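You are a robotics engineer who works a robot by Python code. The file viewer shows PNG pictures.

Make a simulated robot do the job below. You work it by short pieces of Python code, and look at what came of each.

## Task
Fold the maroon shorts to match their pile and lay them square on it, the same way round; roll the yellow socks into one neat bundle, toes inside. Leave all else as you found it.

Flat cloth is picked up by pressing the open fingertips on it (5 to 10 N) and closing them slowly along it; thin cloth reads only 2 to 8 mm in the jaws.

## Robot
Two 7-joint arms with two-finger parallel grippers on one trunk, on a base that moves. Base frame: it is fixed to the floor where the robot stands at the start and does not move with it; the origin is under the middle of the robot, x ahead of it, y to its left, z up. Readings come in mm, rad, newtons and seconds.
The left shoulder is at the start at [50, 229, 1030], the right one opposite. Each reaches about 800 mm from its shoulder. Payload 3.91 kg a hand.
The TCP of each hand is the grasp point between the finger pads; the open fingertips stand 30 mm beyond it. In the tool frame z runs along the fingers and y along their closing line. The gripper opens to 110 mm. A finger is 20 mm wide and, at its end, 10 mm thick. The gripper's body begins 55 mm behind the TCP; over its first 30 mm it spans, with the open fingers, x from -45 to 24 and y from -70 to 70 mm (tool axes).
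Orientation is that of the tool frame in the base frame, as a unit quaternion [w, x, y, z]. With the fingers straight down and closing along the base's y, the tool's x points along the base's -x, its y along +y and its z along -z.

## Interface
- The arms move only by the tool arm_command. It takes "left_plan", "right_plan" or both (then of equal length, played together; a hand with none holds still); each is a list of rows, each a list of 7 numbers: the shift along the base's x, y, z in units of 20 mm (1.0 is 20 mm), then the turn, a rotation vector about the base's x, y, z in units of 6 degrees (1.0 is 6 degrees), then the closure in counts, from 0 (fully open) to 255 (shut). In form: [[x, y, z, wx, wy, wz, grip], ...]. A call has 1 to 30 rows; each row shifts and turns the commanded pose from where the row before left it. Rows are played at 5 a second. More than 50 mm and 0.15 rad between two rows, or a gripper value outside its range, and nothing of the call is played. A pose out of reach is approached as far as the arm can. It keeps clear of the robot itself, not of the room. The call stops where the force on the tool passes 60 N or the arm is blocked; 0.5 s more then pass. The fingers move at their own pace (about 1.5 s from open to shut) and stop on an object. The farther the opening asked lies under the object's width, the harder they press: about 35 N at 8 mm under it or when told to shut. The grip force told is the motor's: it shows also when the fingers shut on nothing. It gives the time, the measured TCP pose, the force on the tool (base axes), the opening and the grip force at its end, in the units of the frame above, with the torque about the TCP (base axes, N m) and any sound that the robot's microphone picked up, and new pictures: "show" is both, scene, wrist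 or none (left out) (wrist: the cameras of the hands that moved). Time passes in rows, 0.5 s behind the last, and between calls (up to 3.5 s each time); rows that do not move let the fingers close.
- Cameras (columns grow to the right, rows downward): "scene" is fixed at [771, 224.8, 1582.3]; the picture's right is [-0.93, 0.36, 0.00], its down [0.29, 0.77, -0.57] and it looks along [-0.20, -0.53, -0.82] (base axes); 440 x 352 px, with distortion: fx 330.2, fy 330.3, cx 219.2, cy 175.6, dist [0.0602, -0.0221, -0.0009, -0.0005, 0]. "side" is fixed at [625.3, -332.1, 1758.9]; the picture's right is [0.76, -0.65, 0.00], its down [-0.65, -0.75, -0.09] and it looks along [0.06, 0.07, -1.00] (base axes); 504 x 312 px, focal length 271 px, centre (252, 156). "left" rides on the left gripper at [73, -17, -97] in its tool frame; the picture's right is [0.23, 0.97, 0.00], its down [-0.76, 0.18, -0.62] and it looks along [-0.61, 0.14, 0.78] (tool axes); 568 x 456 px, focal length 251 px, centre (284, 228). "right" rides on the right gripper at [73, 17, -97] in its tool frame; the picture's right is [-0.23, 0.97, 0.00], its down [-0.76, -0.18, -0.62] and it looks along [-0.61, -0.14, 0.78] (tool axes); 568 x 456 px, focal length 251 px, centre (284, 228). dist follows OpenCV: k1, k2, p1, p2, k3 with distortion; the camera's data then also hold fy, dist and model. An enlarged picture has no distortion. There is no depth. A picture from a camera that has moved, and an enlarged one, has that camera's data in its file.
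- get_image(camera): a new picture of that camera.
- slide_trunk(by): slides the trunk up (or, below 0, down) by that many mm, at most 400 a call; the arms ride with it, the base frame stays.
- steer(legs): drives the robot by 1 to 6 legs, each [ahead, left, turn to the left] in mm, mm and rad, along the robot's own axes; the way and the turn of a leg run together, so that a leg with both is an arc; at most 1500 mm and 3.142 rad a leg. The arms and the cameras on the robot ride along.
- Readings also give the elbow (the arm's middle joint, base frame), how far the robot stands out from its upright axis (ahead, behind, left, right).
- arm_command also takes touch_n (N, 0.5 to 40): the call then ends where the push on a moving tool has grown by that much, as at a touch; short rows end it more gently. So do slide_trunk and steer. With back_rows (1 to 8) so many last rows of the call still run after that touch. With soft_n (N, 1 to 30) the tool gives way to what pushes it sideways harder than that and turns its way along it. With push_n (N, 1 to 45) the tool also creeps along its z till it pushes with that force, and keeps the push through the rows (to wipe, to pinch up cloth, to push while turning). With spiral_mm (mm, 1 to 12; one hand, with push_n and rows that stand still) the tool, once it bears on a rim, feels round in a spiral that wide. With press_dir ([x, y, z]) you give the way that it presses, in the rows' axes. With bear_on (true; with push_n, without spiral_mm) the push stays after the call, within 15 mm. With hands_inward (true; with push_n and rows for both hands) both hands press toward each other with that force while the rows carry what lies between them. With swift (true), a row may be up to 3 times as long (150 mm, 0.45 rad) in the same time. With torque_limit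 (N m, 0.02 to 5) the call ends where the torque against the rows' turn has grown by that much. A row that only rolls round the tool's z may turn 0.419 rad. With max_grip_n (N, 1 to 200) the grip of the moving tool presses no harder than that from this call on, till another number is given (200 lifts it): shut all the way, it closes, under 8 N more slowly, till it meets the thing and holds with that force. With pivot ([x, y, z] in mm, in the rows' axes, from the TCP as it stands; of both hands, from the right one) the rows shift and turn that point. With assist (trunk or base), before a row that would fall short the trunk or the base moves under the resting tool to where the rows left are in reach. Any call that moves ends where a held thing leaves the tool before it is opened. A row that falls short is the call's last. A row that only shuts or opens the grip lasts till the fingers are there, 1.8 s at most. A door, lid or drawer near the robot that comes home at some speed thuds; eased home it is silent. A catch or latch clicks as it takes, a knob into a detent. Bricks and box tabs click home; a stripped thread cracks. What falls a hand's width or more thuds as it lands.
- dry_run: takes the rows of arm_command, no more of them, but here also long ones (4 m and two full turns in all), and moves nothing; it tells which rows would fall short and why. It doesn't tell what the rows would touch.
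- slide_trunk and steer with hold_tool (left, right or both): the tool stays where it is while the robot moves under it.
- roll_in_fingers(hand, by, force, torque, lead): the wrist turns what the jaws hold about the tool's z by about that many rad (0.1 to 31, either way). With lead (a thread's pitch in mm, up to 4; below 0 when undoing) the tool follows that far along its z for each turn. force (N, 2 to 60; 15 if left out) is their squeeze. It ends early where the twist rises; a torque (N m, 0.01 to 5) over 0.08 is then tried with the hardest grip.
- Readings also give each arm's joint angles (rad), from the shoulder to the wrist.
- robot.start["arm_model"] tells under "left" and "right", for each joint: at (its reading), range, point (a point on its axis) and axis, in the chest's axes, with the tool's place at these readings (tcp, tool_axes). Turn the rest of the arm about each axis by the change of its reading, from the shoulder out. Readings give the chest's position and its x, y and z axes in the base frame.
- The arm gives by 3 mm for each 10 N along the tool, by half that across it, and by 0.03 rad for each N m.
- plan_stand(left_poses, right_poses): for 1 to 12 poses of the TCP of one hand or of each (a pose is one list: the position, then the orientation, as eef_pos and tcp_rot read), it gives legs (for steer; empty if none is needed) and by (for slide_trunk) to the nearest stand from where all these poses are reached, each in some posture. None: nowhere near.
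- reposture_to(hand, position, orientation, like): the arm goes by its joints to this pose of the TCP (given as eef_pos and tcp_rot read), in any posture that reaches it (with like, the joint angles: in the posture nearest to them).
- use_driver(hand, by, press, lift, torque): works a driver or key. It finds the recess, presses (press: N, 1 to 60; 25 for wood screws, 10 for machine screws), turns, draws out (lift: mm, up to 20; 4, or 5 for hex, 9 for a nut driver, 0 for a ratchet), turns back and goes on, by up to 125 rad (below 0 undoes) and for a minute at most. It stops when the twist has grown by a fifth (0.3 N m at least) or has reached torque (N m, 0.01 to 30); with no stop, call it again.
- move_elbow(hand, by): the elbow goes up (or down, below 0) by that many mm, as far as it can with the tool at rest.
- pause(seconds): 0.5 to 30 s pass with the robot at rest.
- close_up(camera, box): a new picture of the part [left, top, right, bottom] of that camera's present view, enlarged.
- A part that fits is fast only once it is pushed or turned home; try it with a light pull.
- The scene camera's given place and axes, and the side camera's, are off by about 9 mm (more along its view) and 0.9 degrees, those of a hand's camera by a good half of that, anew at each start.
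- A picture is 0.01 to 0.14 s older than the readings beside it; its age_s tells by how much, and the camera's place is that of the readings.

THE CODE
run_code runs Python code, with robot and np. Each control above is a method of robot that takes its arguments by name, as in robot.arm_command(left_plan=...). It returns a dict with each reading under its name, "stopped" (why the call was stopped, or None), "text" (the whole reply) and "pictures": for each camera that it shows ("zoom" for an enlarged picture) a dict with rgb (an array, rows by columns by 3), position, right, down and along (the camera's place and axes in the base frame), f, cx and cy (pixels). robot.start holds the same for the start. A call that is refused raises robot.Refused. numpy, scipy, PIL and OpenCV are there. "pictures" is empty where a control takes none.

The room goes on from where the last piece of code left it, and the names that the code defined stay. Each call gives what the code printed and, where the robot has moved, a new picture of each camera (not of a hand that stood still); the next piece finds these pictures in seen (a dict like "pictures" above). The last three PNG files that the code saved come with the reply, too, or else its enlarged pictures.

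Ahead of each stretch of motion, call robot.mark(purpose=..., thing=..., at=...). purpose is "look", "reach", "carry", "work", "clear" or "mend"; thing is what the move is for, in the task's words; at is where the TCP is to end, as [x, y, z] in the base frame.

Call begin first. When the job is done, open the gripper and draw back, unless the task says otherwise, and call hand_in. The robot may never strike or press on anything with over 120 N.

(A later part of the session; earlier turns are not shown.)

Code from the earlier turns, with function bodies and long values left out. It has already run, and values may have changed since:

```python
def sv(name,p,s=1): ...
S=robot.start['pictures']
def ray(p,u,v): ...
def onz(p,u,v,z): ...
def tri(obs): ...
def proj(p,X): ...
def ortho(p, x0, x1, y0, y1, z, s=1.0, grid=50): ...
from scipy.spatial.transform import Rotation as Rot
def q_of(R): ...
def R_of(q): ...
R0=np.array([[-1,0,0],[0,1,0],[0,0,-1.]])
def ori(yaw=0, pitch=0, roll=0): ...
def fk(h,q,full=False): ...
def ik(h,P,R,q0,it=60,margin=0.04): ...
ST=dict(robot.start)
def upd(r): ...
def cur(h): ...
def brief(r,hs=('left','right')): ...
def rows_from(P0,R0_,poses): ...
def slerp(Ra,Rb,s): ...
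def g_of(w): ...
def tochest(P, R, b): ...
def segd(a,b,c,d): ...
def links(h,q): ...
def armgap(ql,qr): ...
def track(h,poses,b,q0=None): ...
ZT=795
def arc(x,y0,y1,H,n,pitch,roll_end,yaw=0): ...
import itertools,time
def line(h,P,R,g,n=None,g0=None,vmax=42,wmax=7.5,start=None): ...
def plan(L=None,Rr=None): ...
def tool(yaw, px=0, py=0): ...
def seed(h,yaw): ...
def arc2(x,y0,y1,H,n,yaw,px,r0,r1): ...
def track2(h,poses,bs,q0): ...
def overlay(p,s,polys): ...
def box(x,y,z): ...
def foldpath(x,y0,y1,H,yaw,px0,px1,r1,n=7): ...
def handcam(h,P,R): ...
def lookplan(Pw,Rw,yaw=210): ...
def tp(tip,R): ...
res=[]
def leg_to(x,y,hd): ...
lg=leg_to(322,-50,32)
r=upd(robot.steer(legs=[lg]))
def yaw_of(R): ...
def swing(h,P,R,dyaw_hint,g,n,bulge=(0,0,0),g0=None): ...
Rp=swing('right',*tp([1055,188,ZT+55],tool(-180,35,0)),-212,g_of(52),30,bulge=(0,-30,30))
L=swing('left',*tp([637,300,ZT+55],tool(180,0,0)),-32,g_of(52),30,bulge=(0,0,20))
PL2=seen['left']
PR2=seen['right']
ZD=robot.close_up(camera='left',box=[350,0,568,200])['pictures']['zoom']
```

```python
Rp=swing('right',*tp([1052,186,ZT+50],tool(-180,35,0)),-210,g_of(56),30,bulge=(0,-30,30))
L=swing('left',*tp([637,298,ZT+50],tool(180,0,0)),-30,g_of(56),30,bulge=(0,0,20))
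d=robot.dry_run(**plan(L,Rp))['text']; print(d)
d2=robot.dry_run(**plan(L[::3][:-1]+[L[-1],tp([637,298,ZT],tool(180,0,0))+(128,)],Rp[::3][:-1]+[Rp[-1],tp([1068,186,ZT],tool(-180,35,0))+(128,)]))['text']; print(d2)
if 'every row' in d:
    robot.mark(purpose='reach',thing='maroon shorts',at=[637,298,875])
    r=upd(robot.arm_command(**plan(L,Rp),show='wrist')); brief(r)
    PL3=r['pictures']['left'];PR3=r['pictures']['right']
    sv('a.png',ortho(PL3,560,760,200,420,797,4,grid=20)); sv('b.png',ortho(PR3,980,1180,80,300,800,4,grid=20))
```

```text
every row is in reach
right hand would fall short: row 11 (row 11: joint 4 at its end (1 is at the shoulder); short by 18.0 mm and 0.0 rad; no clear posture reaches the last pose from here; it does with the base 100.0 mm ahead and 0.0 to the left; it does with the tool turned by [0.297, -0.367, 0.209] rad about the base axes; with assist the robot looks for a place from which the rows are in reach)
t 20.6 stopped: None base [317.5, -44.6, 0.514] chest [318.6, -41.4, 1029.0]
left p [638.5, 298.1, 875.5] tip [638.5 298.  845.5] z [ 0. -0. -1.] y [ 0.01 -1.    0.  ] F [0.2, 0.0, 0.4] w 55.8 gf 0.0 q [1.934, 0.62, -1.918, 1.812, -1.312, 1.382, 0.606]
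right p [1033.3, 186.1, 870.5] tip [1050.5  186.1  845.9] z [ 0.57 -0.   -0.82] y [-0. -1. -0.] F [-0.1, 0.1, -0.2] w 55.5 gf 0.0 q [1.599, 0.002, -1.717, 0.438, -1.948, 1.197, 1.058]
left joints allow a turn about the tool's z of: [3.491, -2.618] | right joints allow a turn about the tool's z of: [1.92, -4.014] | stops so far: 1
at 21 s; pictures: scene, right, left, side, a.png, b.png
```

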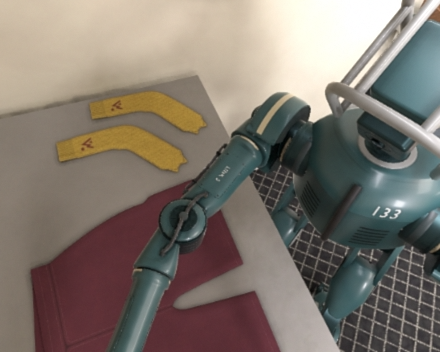

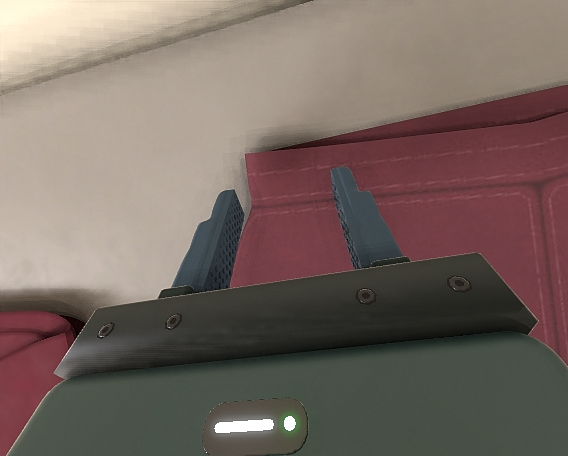

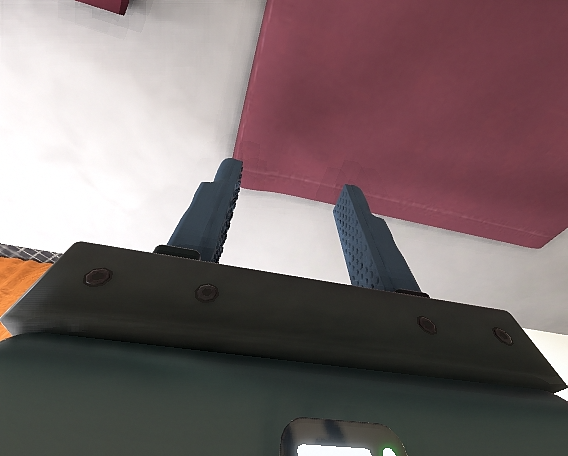

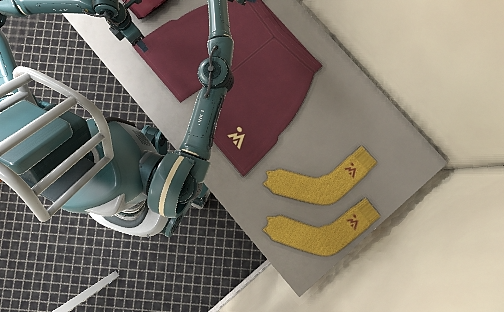

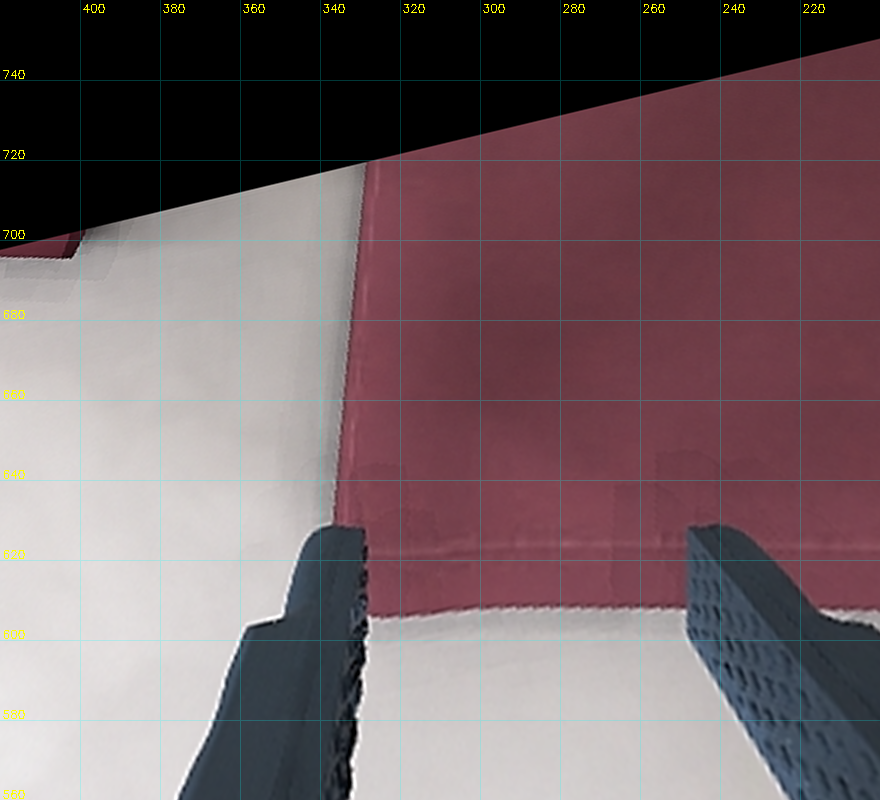

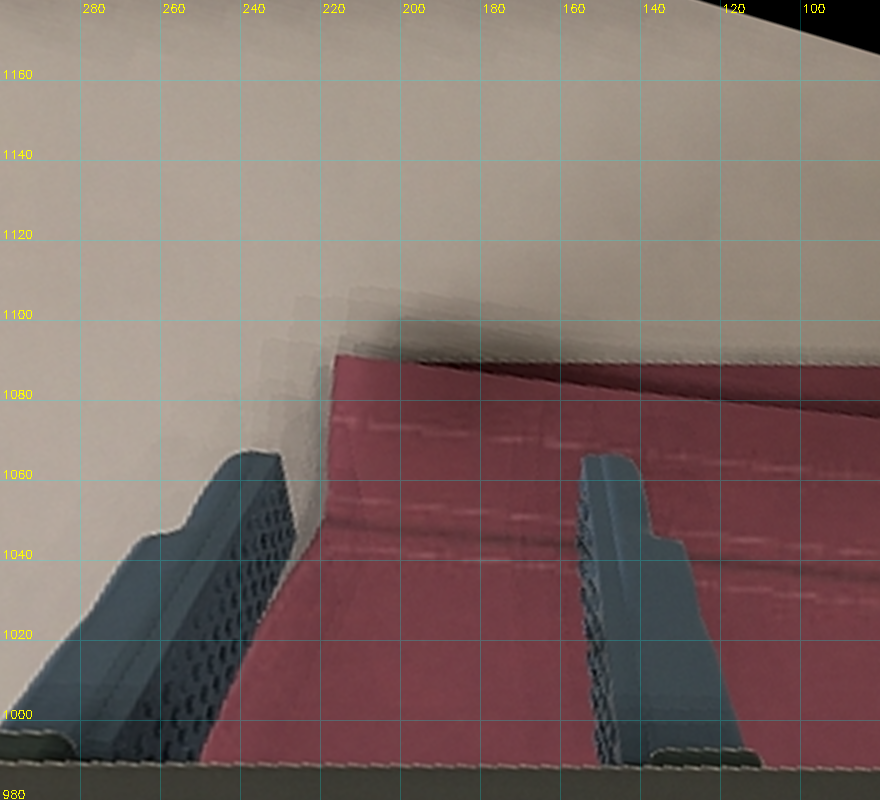

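```python
for x,pf in ((1064,42),(1064,47),(1060,42),(1068,50)):
    R_=tool(-180,pf,0)
    Rp=line('right',*tp([x,181,808],R_),g_of(56),n=4)
    Rp+=[tp([x,181,795],R_)+(g_of(56),),tp([x,155,795],R_)+(255,)]
    print(x,pf,robot.dry_run(**plan(None,Rp))['text'])
```

```text
1064 42 every row is in reach
1064 47 every row is in reach
1060 42 every row is in reach
1068 50 every row is in reach
at 21 s; pictures: scene, side
```

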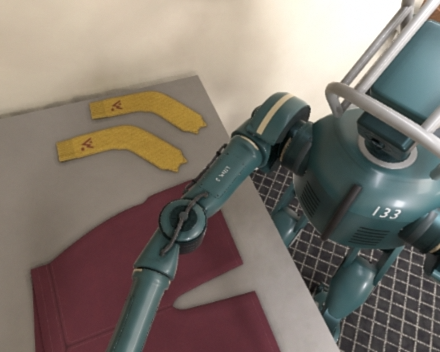

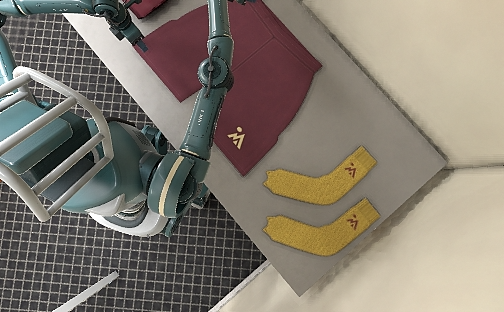

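```python
Rr0=tool(-180,44,0); Rl0=tool(180,0,0)
Rp=line('right',*tp([1068,181,813],Rr0),g_of(56),n=5)
L=line('left',*tp([635,298,806],Rl0),g_of(56),n=5)
d=robot.dry_run(**plan(L,Rp))['text']; print(d)
robot.mark(purpose='reach',thing='maroon shorts',at=[635,298,825])
r=upd(robot.arm_command(**plan(L,Rp))); brief(r)
still=lambda g,n:[[0,0,0,0,0,0,g]]*n
r=upd(robot.arm_command(left_plan=still(g_of(56),3),right_plan=still(g_of(56),3),push_n=7,press_dir=[0,0,-1],show='wrist')); brief(r)
```

```text
every row is in reach
t 22.0 stopped: None base [317.5, -44.6, 0.514] chest [318.7, -41.5, 1029.0]
left p [633.8, 298.6, 835.3] tip [633.8 298.5 805.3] z [ 0. -0. -1.] y [ 0. -1.  0.] F [-0.3, 1.4, -0.6] w 55.8 gf 0.0 q [1.866, 0.627, -1.953, 1.838, -1.389, 1.314, 0.623]
right p [1047.1, 182.0, 834.8] tip [1068.   182.2  813.3] z [ 0.7   0.01 -0.72] y [ 0.01 -1.   -0.  ] F [-0.3, 0.3, 0.7] w 55.5 gf 0.2 q [1.543, 0.065, -1.827, 0.585, -2.112, 1.07, 1.276]
left joints allow a turn about the tool's z of: [3.491, -2.618] | right joints allow a turn about the tool's z of: [1.745, -4.189] | stops so far: 1
t 22.8 stopped: None base [317.5, -44.6, 0.514] chest [316.4, -42.3, 1029.7]
left p [633.6, 298.7, 832.6] tip [633.7 298.7 802.6] z [ 0. -0. -1.] y [-0. -1. -0.] F [-0.3, 1.4, 8.7] w 55.7 gf 0.1 q [1.857, 0.627, -1.957, 1.836, -1.4, 1.306, 0.623]
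right p [1048.5, 181.6, 830.9] tip [1069.6  181.7  809.6] z [ 0.7   0.   -0.71] y [ 0. -1. -0.] F [-1.0, 0.2, 5.1] w 55.5 gf 0.1 q [1.534, 0.059, -1.831, 0.578, -2.117, 1.063, 1.281]
left joints allow a turn about the tool's z of: [3.491, -2.618] | right joints allow a turn about the tool's z of: [1.745, -4.189] | stops so far: 1
at 23 s; pictures: scene, right, left, side
```

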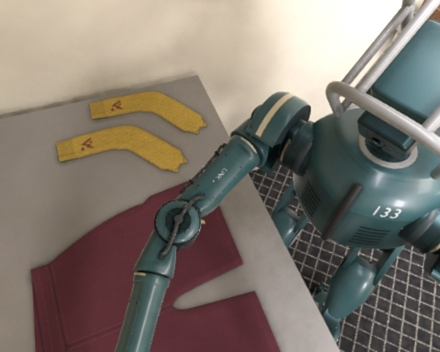

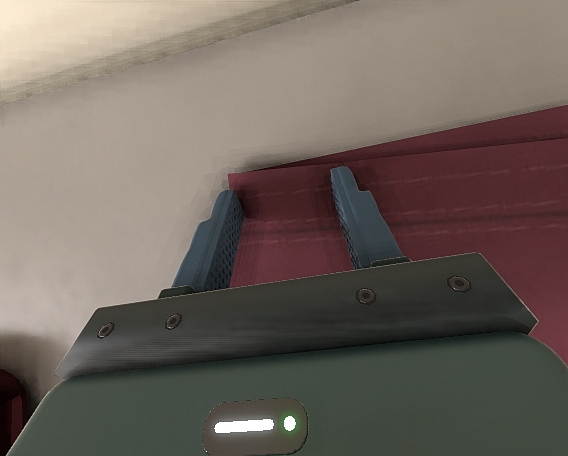

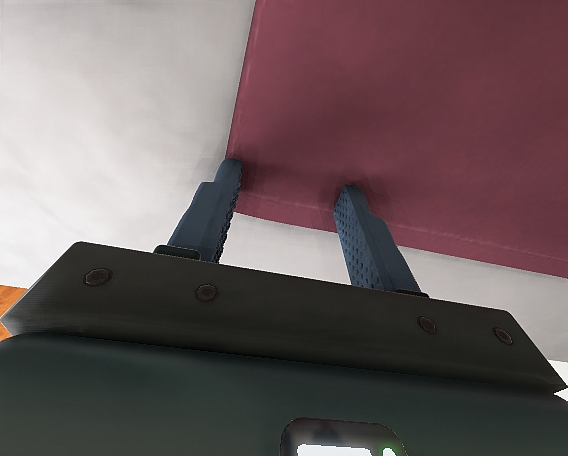

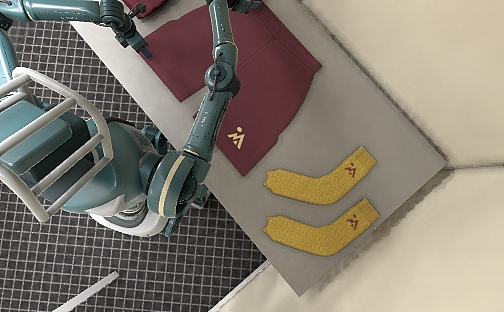

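```python
def closing(w0,shift,n=11,extra=3):
    rows=[]
    for i in range(1,n+1):
        rows.append([shift[0]/20/n,shift[1]/20/n,0,0,0,0,g_of(w0*(1-i/n))])
    return rows+still(255,extra)
robot.mark(purpose='work',thing='maroon shorts',at=[634,276,832])
r=upd(robot.arm_command(left_plan=closing(56,(0,-22)),right_plan=closing(56,(0,-22)),push_n=7,press_dir=[0,0,-1],show='wrist')); brief(r)
a=robot.close_up(camera='left',box=[190,100,390,260])['pictures']['zoom']; b=robot.close_up(camera='right',box=[190,110,390,270])['pictures']['zoom']
sv('a.png',np.hstack([a['rgb'],b['rgb']]),1.3)
```

```text
t 25.9 stopped: None base [317.5, -44.6, 0.514] chest [316.2, -42.2, 1029.4]
left p [633.2, 277.9, 833.0] tip [633.4 278.  803. ] z [ 0.01  0.   -1.  ] y [-0. -1. -0.] F [1.6, 1.9, 7.2] w 8.7 gf 34.4 q [1.854, 0.585, -1.943, 1.859, -1.405, 1.302, 0.689]
right p [1046.6, 163.0, 831.2] tip [1067.7  163.2  809.9] z [ 0.7   0.01 -0.71] y [ 0.01 -1.   -0.  ] F [-1.9, 2.4, 7.4] w 8.4 gf 34.6 q [1.56, 0.168, -1.847, 0.756, -2.145, 1.087, 1.356]
left joints allow a turn about the tool's z of: [3.665, -2.443] | right joints allow a turn about the tool's z of: [1.745, -4.363] | stops so far: 1
at 26 s; pictures: scene, right, left, side, a.png
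```

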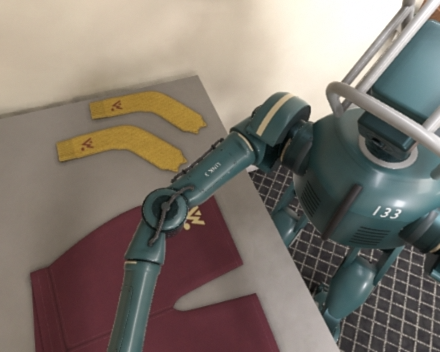

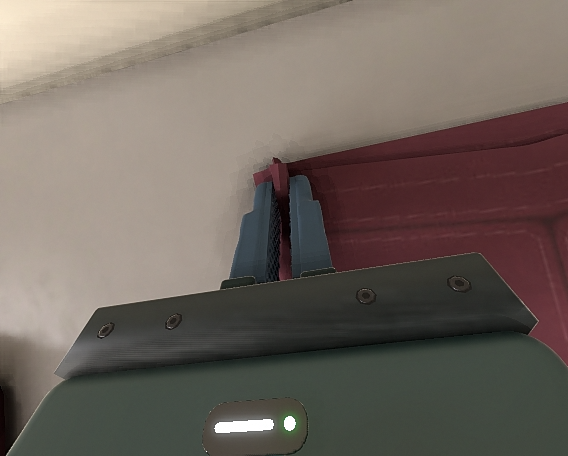

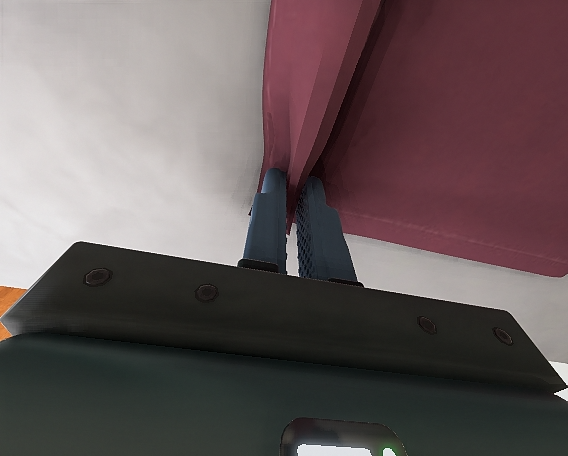

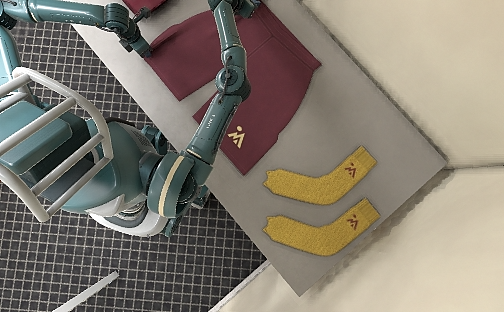

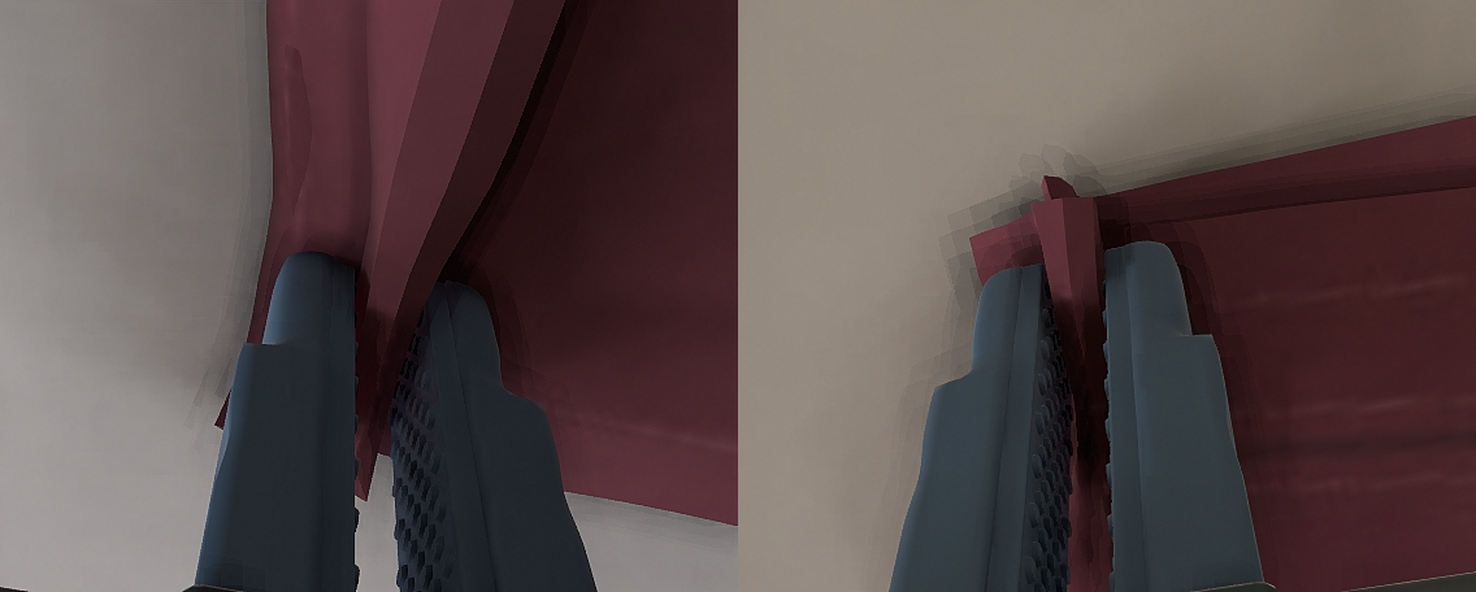

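```python
ZT=802
ql=np.array(ST['left_joint angles']);qr=np.array(ST['right_joint angles'])
for dy,rl,pl in itertools.product((230,260,290),(15,30),(0,15)):
    b0=(317,-42,29.5,1029); b1=(312,-42-dy,29.5,1029); h=dy/2
    bs=[b0]*1+[b1]*3
    far=[tp([1065,20+h,ZT+60],tool(-180,42,10)),tp([1062,20-h,ZT+60],tool(-180,42,10)),tp([1066,-120,ZT+20],tool(-180,40,25)),tp([1056,-150,ZT+50],tool(-180,40,25))]
    near=[tp([637,20+h,ZT+170],tool(180,0,15)),tp([637,20-h,ZT+170],tool(180,0,15)),tp([634,-236,ZT+20],tool(180,pl,rl)),tp([634,-262,ZT+50],tool(180,pl,rl))]
    qf,ef=track2('right',far,bs,qr); qn,en=track2('left',near,bs,ql)
    print(dy,rl,pl,ef.round(),en.round(),[round(armgap(c,a)) for a,c in zip(qf,qn)],qn[2],qf[2])
```

```text
230 15 0 [0. 0. 0. 0.] [0. 0. 0. 8.] [127, 124, 46, 49] [ 1.99 -0.36 -1.84  1.56 -1.22  1.43  1.29] [ 1.56  0.59 -1.74  1.2  -2.16  0.83  1.59]
230 15 15 [0. 0. 0. 0.] [0. 0. 0. 0.] [127, 124, 47, 36] [ 2.1  -0.34 -1.85  1.79 -1.43  1.29  1.51] [ 1.56  0.59 -1.74  1.2  -2.16  0.83  1.59]
230 30 0 [0. 0. 0. 0.] [ 0.  0. 35. 60.] [127, 124, 26, 43] [ 1.57 -0.36 -1.6   1.55 -1.68  1.97  1.37] [ 1.56  0.59 -1.74  1.2  -2.16  0.83  1.59]
230 30 15 [0. 0. 0. 0.] [ 0.  0. 23. 48.] [127, 124, 19, 29] [ 1.56 -0.36 -1.62  1.72 -1.89  1.97  1.43] [ 1.56  0.59 -1.74  1.2  -2.16  0.83  1.59]
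260 15 0 [0. 0. 0. 0.] [0. 0. 0. 0.] [126, 123, 59, 56] [ 1.99 -0.27 -1.86  1.64 -1.24  1.42  1.27] [ 1.55  0.49 -1.73  1.1  -2.14  0.83  1.58]
260 15 15 [0. 0. 0. 0.] [0. 0. 0. 0.] [126, 123, 66, 56] [ 2.09 -0.25 -1.87  1.86 -1.47  1.28  1.5 ] [ 1.55  0.49 -1.73  1.1  -2.14  0.83  1.58]
260 30 0 [0. 0. 0. 0.] [ 0.  0.  7. 31.] [126, 123, 15, 31] [ 1.62 -0.36 -1.65  1.53 -1.63  1.97  1.35] [ 1.55  0.49 -1.73  1.1  -2.14  0.83  1.58]
260 30 15 [0. 0. 0. 0.] [ 0.  0.  0. 18.] [126, 123, 16, 21] [ 1.77 -0.36 -1.74  1.73 -1.7   1.81  1.47] [ 1.55  0.49 -1.73  1.1  -2.14  0.83  1.58]
290 15 0 [0. 0. 0. 0.] [0. 0. 0. 0.] [124, 121, 69, 71] [ 1.99 -0.18 -1.87  1.7  -1.27  1.42  1.25] [ 1.54  0.39 -1.72  0.98 -2.12  0.83  1.55]
290 15 15 [0. 0. 0. 0.] [0. 0. 0. 0.] [124, 121, 81, 74] [ 2.08 -0.16 -1.9   1.93 -1.51  1.27  1.48] [ 1.54  0.39 -1.72  0.98 -2.12  0.83  1.55]
290 30 0 [0. 0. 0. 0.] [0. 0. 0. 3.] [124, 121, 16, 19] [ 1.97 -0.36 -1.9   1.58 -1.31  1.63  1.3 ] [ 1.54  0.39 -1.72  0.98 -2.12  0.83  1.55]
290 30 15 [0. 0. 0. 0.] [0. 0. 0. 0.] [124, 121, 33, 22] [ 2.12 -0.36 -1.93  1.81 -1.45  1.45  1.47] [ 1.54  0.39 -1.72  0.98 -2.12  0.83  1.55]
at 26 s; pictures: none, as the robot has not moved
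```

```python
def tipof(h):
    P,R=cur(h); return P+30*R[:,2]
def ease(s): return 0.4*s+0.6*(1-np.cos(np.pi*s))/2
def arcrows(h,x1,a0,a1,r0,r1,Rend,n,yc=20,zc=None,g=255):
    t0=tipof(h); Ra=cur(h)[1]; zc=ZT if zc is None else zc; out=[]
    e0=t0-np.array([t0[0],yc+r0*np.cos(np.radians(a0)),zc+r0*np.sin(np.radians(a0))])
    for i in range(1,n+1):
        u=ease(i/n); a=np.radians(a0+(a1-a0)*u); rr=r0+(r1-r0)*u
        tip=np.array([t0[0]+(x1-t0[0])*u,yc+rr*np.cos(a),zc+rr*np.sin(a)])+e0*(1-u)
        out.append(tp(tip,slerp(Ra,Rend,u))+(g,))
    return out
Rp=arcrows('right',1064,0,62,141,128,tool(-180,42,5),14)
L=arcrows('left',637,0,66,256,230,tool(180,0,5),14)
d=robot.dry_run(**plan(L,Rp))['text']; print(d)
if 'every row' in d:
    robot.mark(purpose='work',thing='maroon shorts',at=L[-1][0].round().tolist())
    r=upd(robot.arm_command(**plan(L,Rp))); brief(r)
```

```text
every row is in reach
t 29.1 stopped: None base [317.5, -44.6, 0.514] chest [317.6, -40.4, 1029.4]
left p [639.4, 110.8, 1036.9] tip [ 639.3  113.3 1007. ] z [-0.    0.08 -1.  ] y [-0.   -1.   -0.08] F [-0.2, 0.2, -1.1] w 6.3 gf 25.5 q [2.21, 0.152, -1.63, 1.637, -0.983, 1.642, 0.948]
right p [1045.4, 73.8, 932.9] tip [1065.3   75.7  910.6] z [ 0.66  0.06 -0.74] y [-0.   -1.   -0.08] F [-0.4, 0.2, -0.5] w 8.1 gf 34.0 q [1.759, 0.538, -1.759, 1.197, -2.056, 1.222, 1.321]
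left joints allow a turn about the tool's z of: [4.014, -2.618] | right joints allow a turn about the tool's z of: [1.745, -4.363] | stops so far: 1
at 29 s; pictures: scene, right, left, side
```

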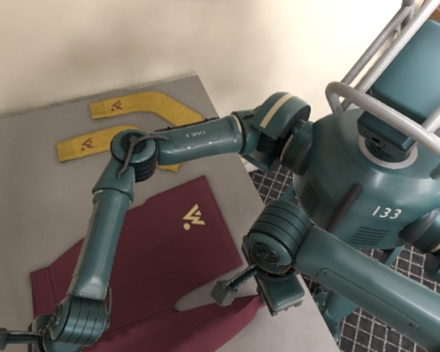

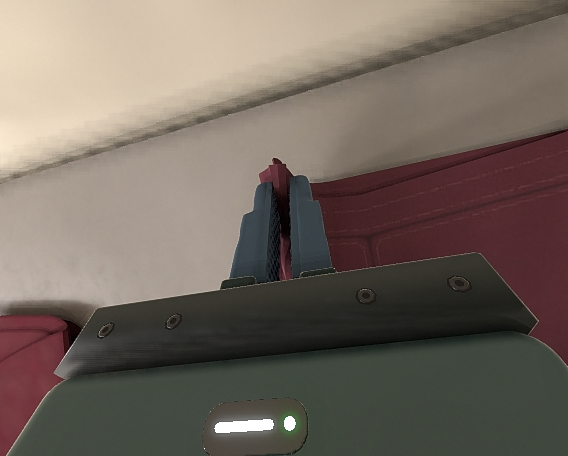

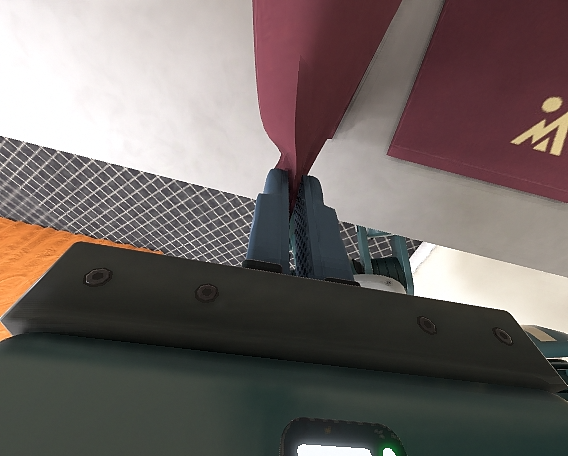

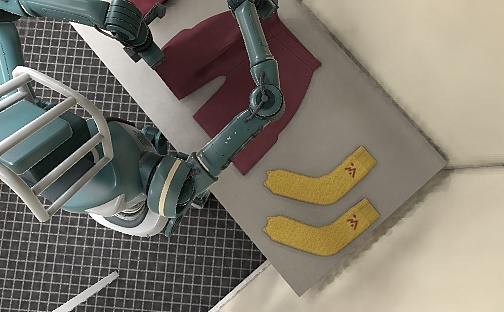

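```python
a=robot.close_up(camera='left',box=[170,0,430,240])['pictures']['zoom']; sv('a.png',a,2)
b=robot.close_up(camera='scene',box=[120,230,300,352])['pictures']['zoom']; sv('b.png',b,2.5)
c=robot.close_up(camera='side',box=[130,0,290,120])['pictures']['zoom']; sv('c.png',c,2.5)
```

```text
at 30 s; pictures: a.png, b.png, c.png
```

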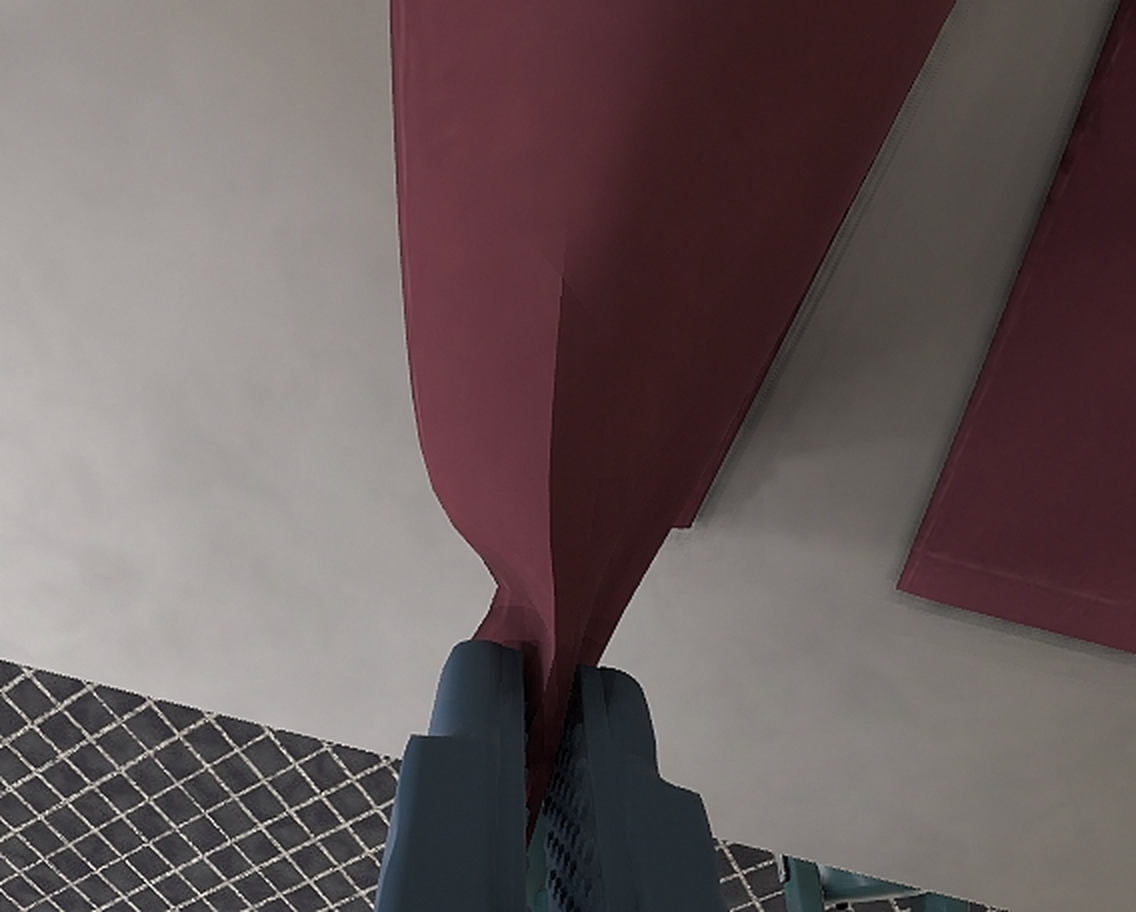

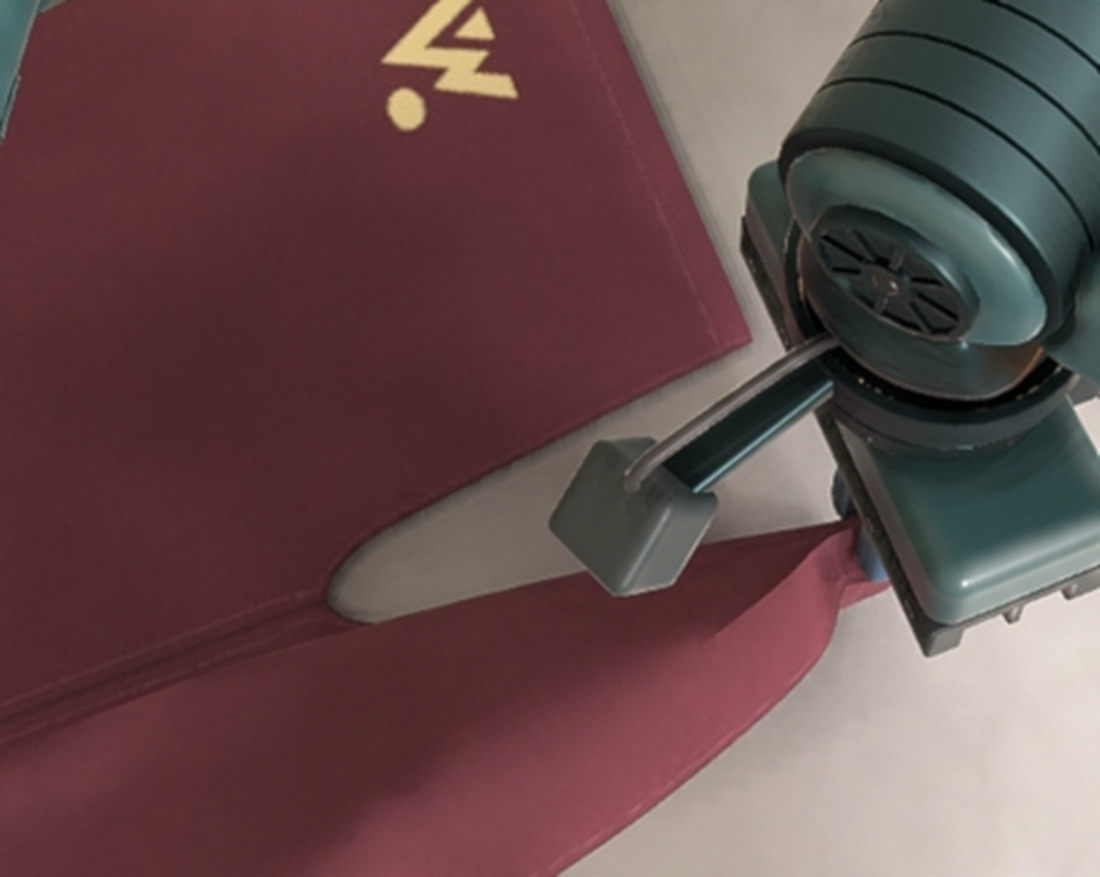

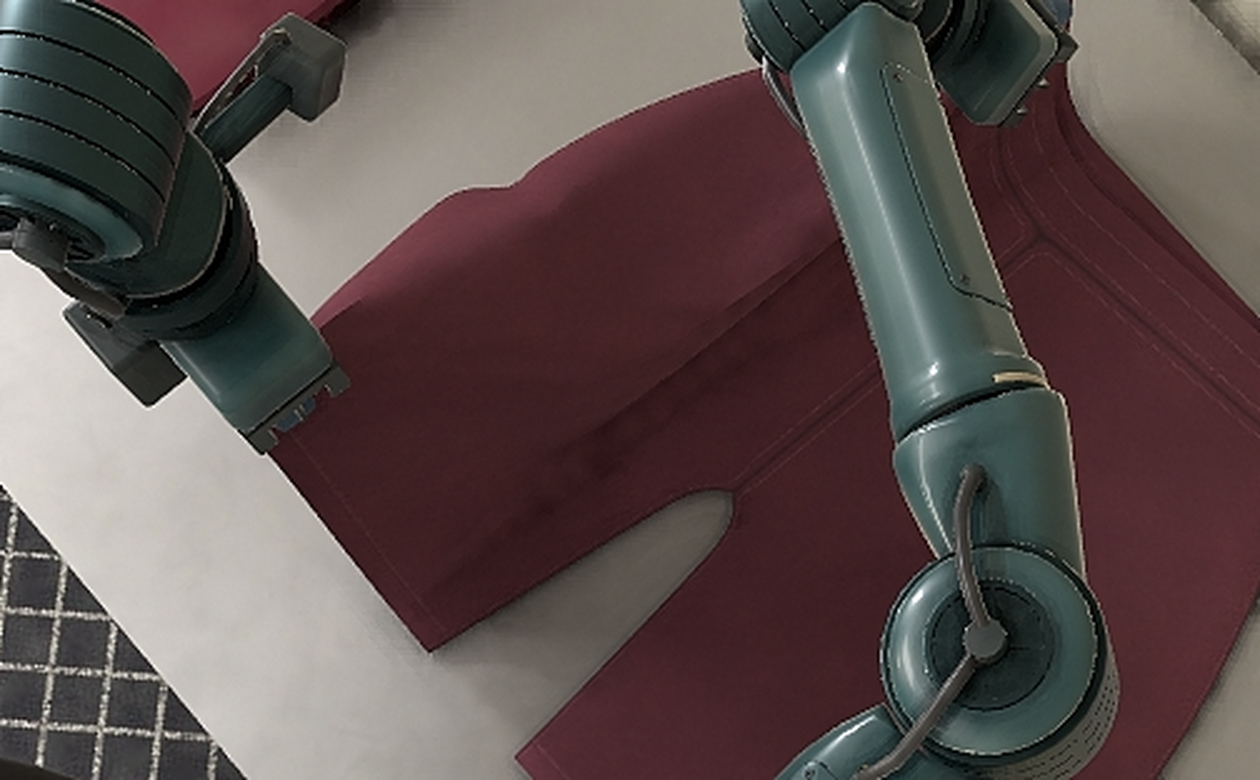

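```python
robot.mark(purpose='work',thing='maroon shorts',at=[639,111,1037])
hd=np.degrees(ST['robot x, y, heading'][2])
r=upd(robot.steer(legs=[leg_to(308,-165,hd)],hold_tool='both')); brief(r)
if not r['stopped']:
    b=ST['robot x, y, heading']
    robot.mark(purpose='work',thing='maroon shorts',at=[639,-20,1037])
    r=upd(robot.steer(legs=[leg_to(b[0],b[1]-130,np.degrees(b[2]))])); brief(r)
```

```text
t 32.8 stopped: None base [307.6, -161.4, 0.515] chest [308.9, -160.7, 1030.4]
left p [637.3, 109.8, 1036.8] tip [ 637.2  112.2 1006.9] z [-0.    0.08 -1.  ] y [-0.   -1.   -0.08] F [0.1, -0.9, -1.4] w 6.3 gf 26.4 q [2.169, 0.405, -1.705, 1.632, -1.077, 1.705, 0.686]
right p [1045.7, 74.4, 931.6] tip [1065.6   76.3  909.3] z [ 0.66  0.06 -0.74] y [ 0.   -1.   -0.08] F [-1.0, -0.2, -0.2] w 8.1 gf 34.4 q [1.67, -0.014, -1.698, 0.389, -1.983, 1.136, 1.065]
stops so far: 1
t 34.8 stopped: None base [306.4, -291.7, 0.521] chest [306.9, -290.8, 1029.5]
left p [636.1, -18.7, 1037.6] tip [ 636.   -16.2 1007.7] z [-0.    0.08 -1.  ] y [-0.   -1.   -0.08] F [0.6, 0.4, -0.5] w 6.3 gf 26.1 q [2.171, 0.405, -1.703, 1.632, -1.077, 1.703, 0.686]
right p [1042.3, -53.4, 931.8] tip [1062.2  -51.5  909.5] z [ 0.66  0.06 -0.74] y [ 0.   -1.   -0.08] F [-0.3, -0.3, -1.1] w 8.1 gf 33.8 q [1.67, -0.014, -1.7, 0.389, -1.984, 1.136, 1.065]
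stops so far: 1
at 35 s; pictures: scene, right, left, side
```

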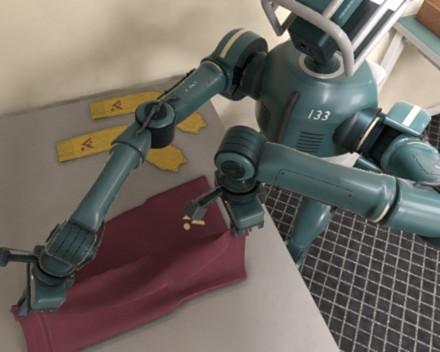

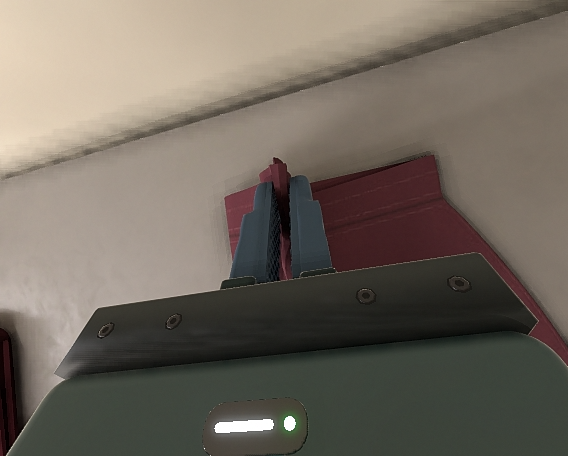

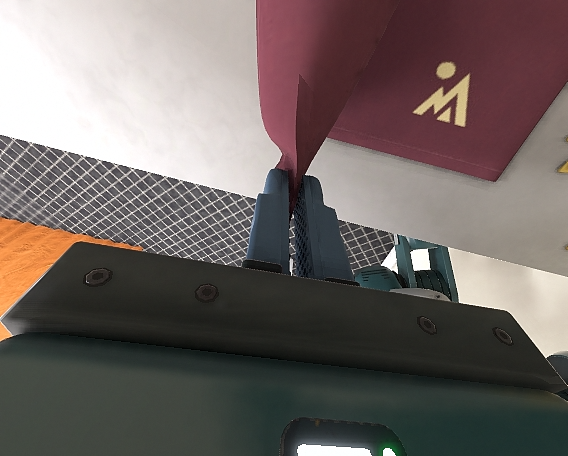

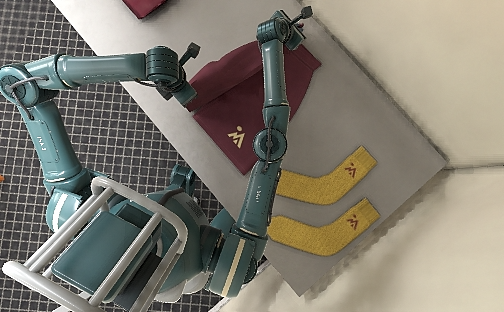

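```python
print('hemR',onz(seen['left'],496,181,802),'waistR',onz(seen['right'],434,154,803))
t=tipof('right'); ar=np.degrees(np.arctan2(t[2]-ZT,t[1]-20)); rr=np.hypot(t[2]-ZT,t[1]-20)
t=tipof('left'); al=np.degrees(np.arctan2(t[2]-ZT,t[1]-20)); rl=np.hypot(t[2]-ZT,t[1]-20)
print(ar,rr,al,rl)
Rp=arcrows('right',1066,ar,166,rr,134,tool(-180,42,24),16)
L=arcrows('left',634,al,173.5,rl,243,tool(180,5,18),16)
print([round(np.linalg.norm((a[0]+30*a[1][:,2])-(b[0]+30*b[1][:,2]))) for a,b in zip(L,Rp)], np.linalg.norm([1067.7-633.4,278-163]))
print(L[-1][0]+30*L[-1][1][:,2],Rp[-1][0]+30*Rp[-1][1][:,2])
d=robot.dry_run(**plan(L,Rp))['text']; print(d)
```

```text
hemR [ 614.5  -304.81  802.  ] waistR [1090.69 -171.    803.  ]
123.63712216797819 129.06203912100898 99.99217347783893 208.86937439715223
[439, 439, 439, 439, 439, 439, 440, 440, 441, 441, 442, 443, 444, 445, 446, 446] 449.26772641711096
[ 634.   -221.44  829.51] [1066.   -110.02  834.42]
every row is in reach
at 36 s; pictures: scene, side
```

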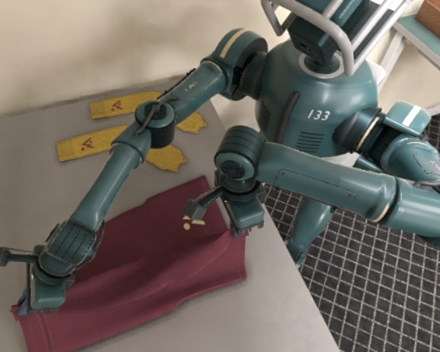

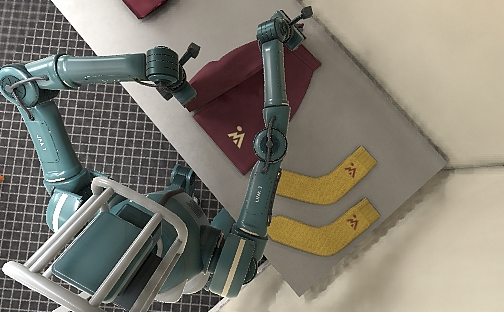

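```python
robot.mark(purpose='work',thing='maroon shorts',at=L[-1][0].round().tolist())
r=upd(robot.arm_command(**plan(L,Rp),show='both')); brief(r)
def snap(cams=('scene','side'),box=(550,1150,-400,150),z=803,s=1.3,name='a.png',grid=50):
    ims=[]
    for c in cams:
        x0,x1,y0,y1=box
        p=robot.get_image(camera=c)['pictures'][c]
        if c in('scene','side'):
            uv=proj(p,np.array([[x,y,z] for x in(x0,x1) for y in(y0,y1)])); H,W=p['rgb'].shape[:2]
            bx=[int(max(0,uv[:,0].min())),int(max(0,uv[:,1].min())),int(min(W,uv[:,0].max())),int(min(H,uv[:,1].max()))]
            p=robot.close_up(camera=c,box=bx)['pictures']['zoom']
        ims.append(ortho(p,x0,x1,y0,y1,z,s,grid))
    sv(name,np.hstack(ims))
snap()
```

```text
t 39.1 stopped: None base [306.5, -292.1, 0.521] chest [306.4, -291.6, 1030.9]
left p [632.9, -231.1, 856.8] tip [ 635.4 -222.   828.3] z [ 0.08  0.3  -0.95] y [ 0.   -0.95 -0.3 ] F [0.3, -0.5, -0.1] w 6.4 gf 24.9 q [2.061, -0.297, -1.881, 1.669, -1.272, 1.384, 1.304]
right p [1047.1, -119.7, 855.0] tip [1067.2 -110.7  834.6] z [ 0.67  0.3  -0.68] y [ 0.   -0.92 -0.4 ] F [-1.1, 0.4, -0.5] w 8.4 gf 34.5 q [1.553, 0.487, -1.707, 1.096, -2.192, 0.869, 1.578]
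left joints allow a turn about the tool's z of: [4.363, -1.396] | right joints allow a turn about the tool's z of: [1.571, -4.712] | stops so far: 1
at 39 s; pictures: scene, right, left, side, a.png
```

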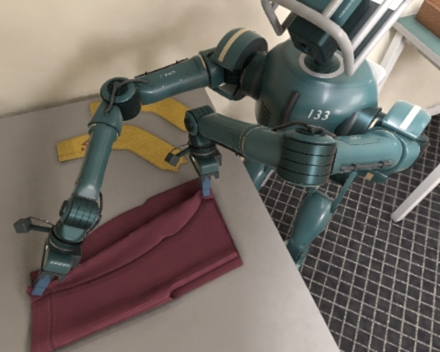

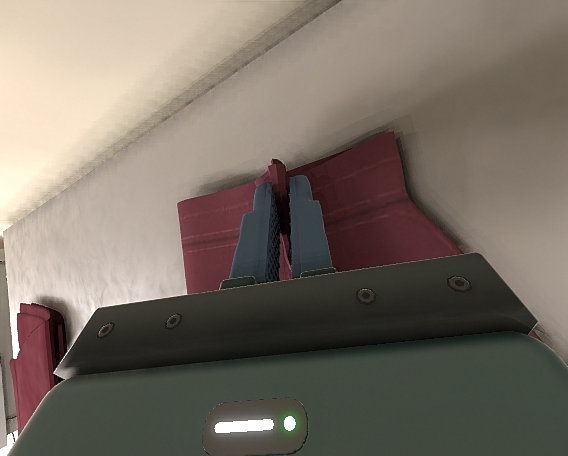

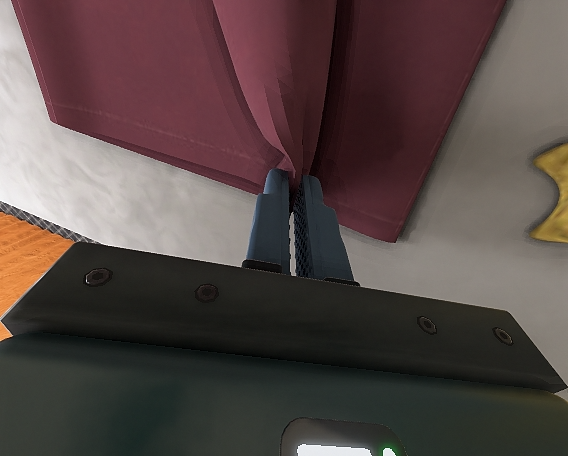

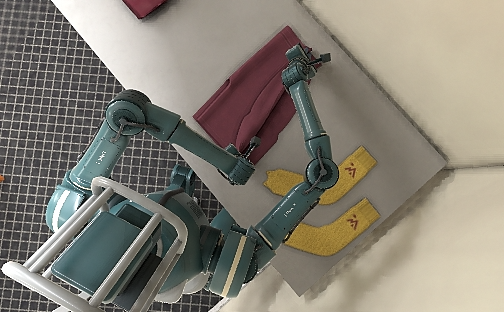

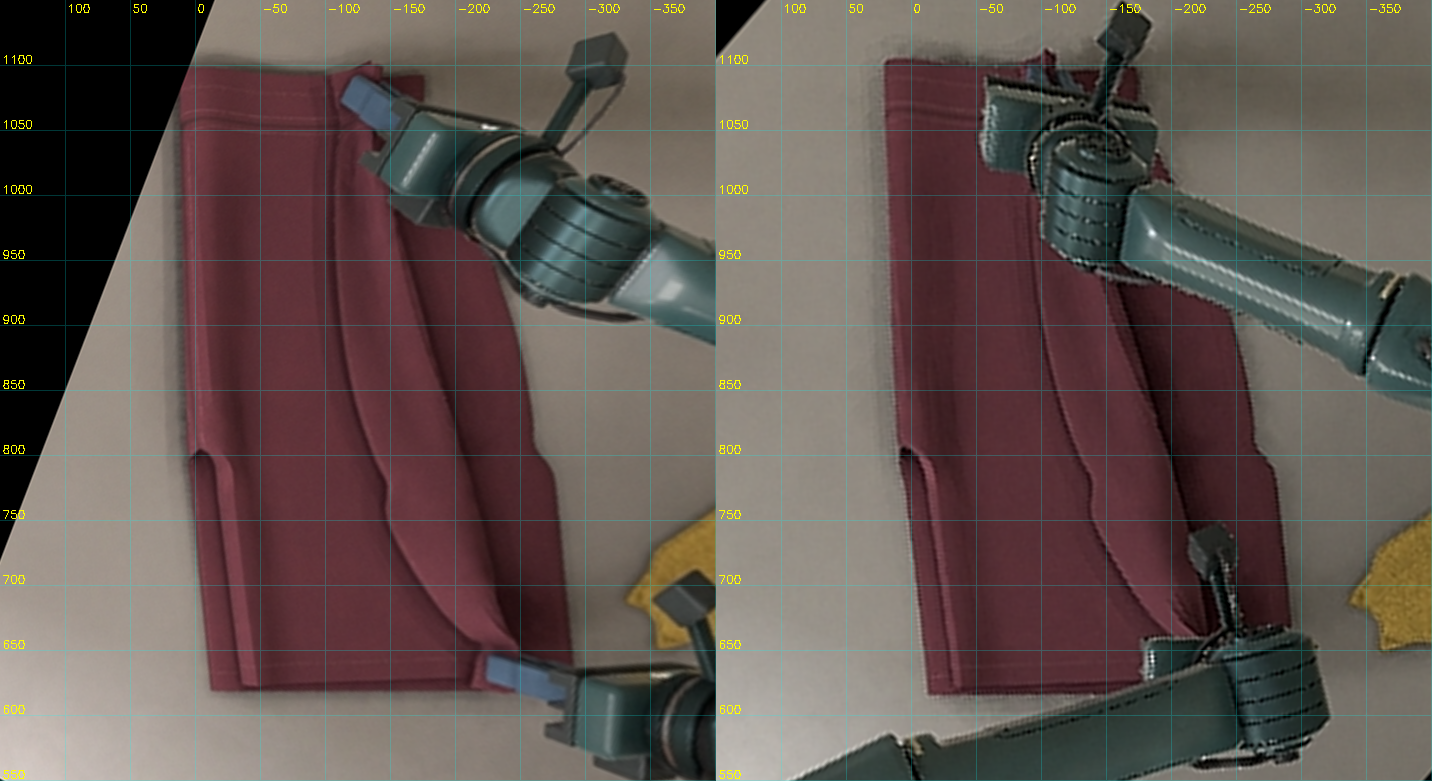

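```python
b=robot.close_up(camera='scene',box=[20,160,260,352])['pictures']['zoom']; sv('a.png',b,3)
c=robot.close_up(camera='side',box=[180,15,330,175])['pictures']['zoom']; sv('b.png',c,3)
a=robot.close_up(camera='left',box=[30,0,450,270])['pictures']['zoom']; sv('c.png',a,2.2)
```

```text
at 39 s; pictures: a.png, b.png, c.png
```

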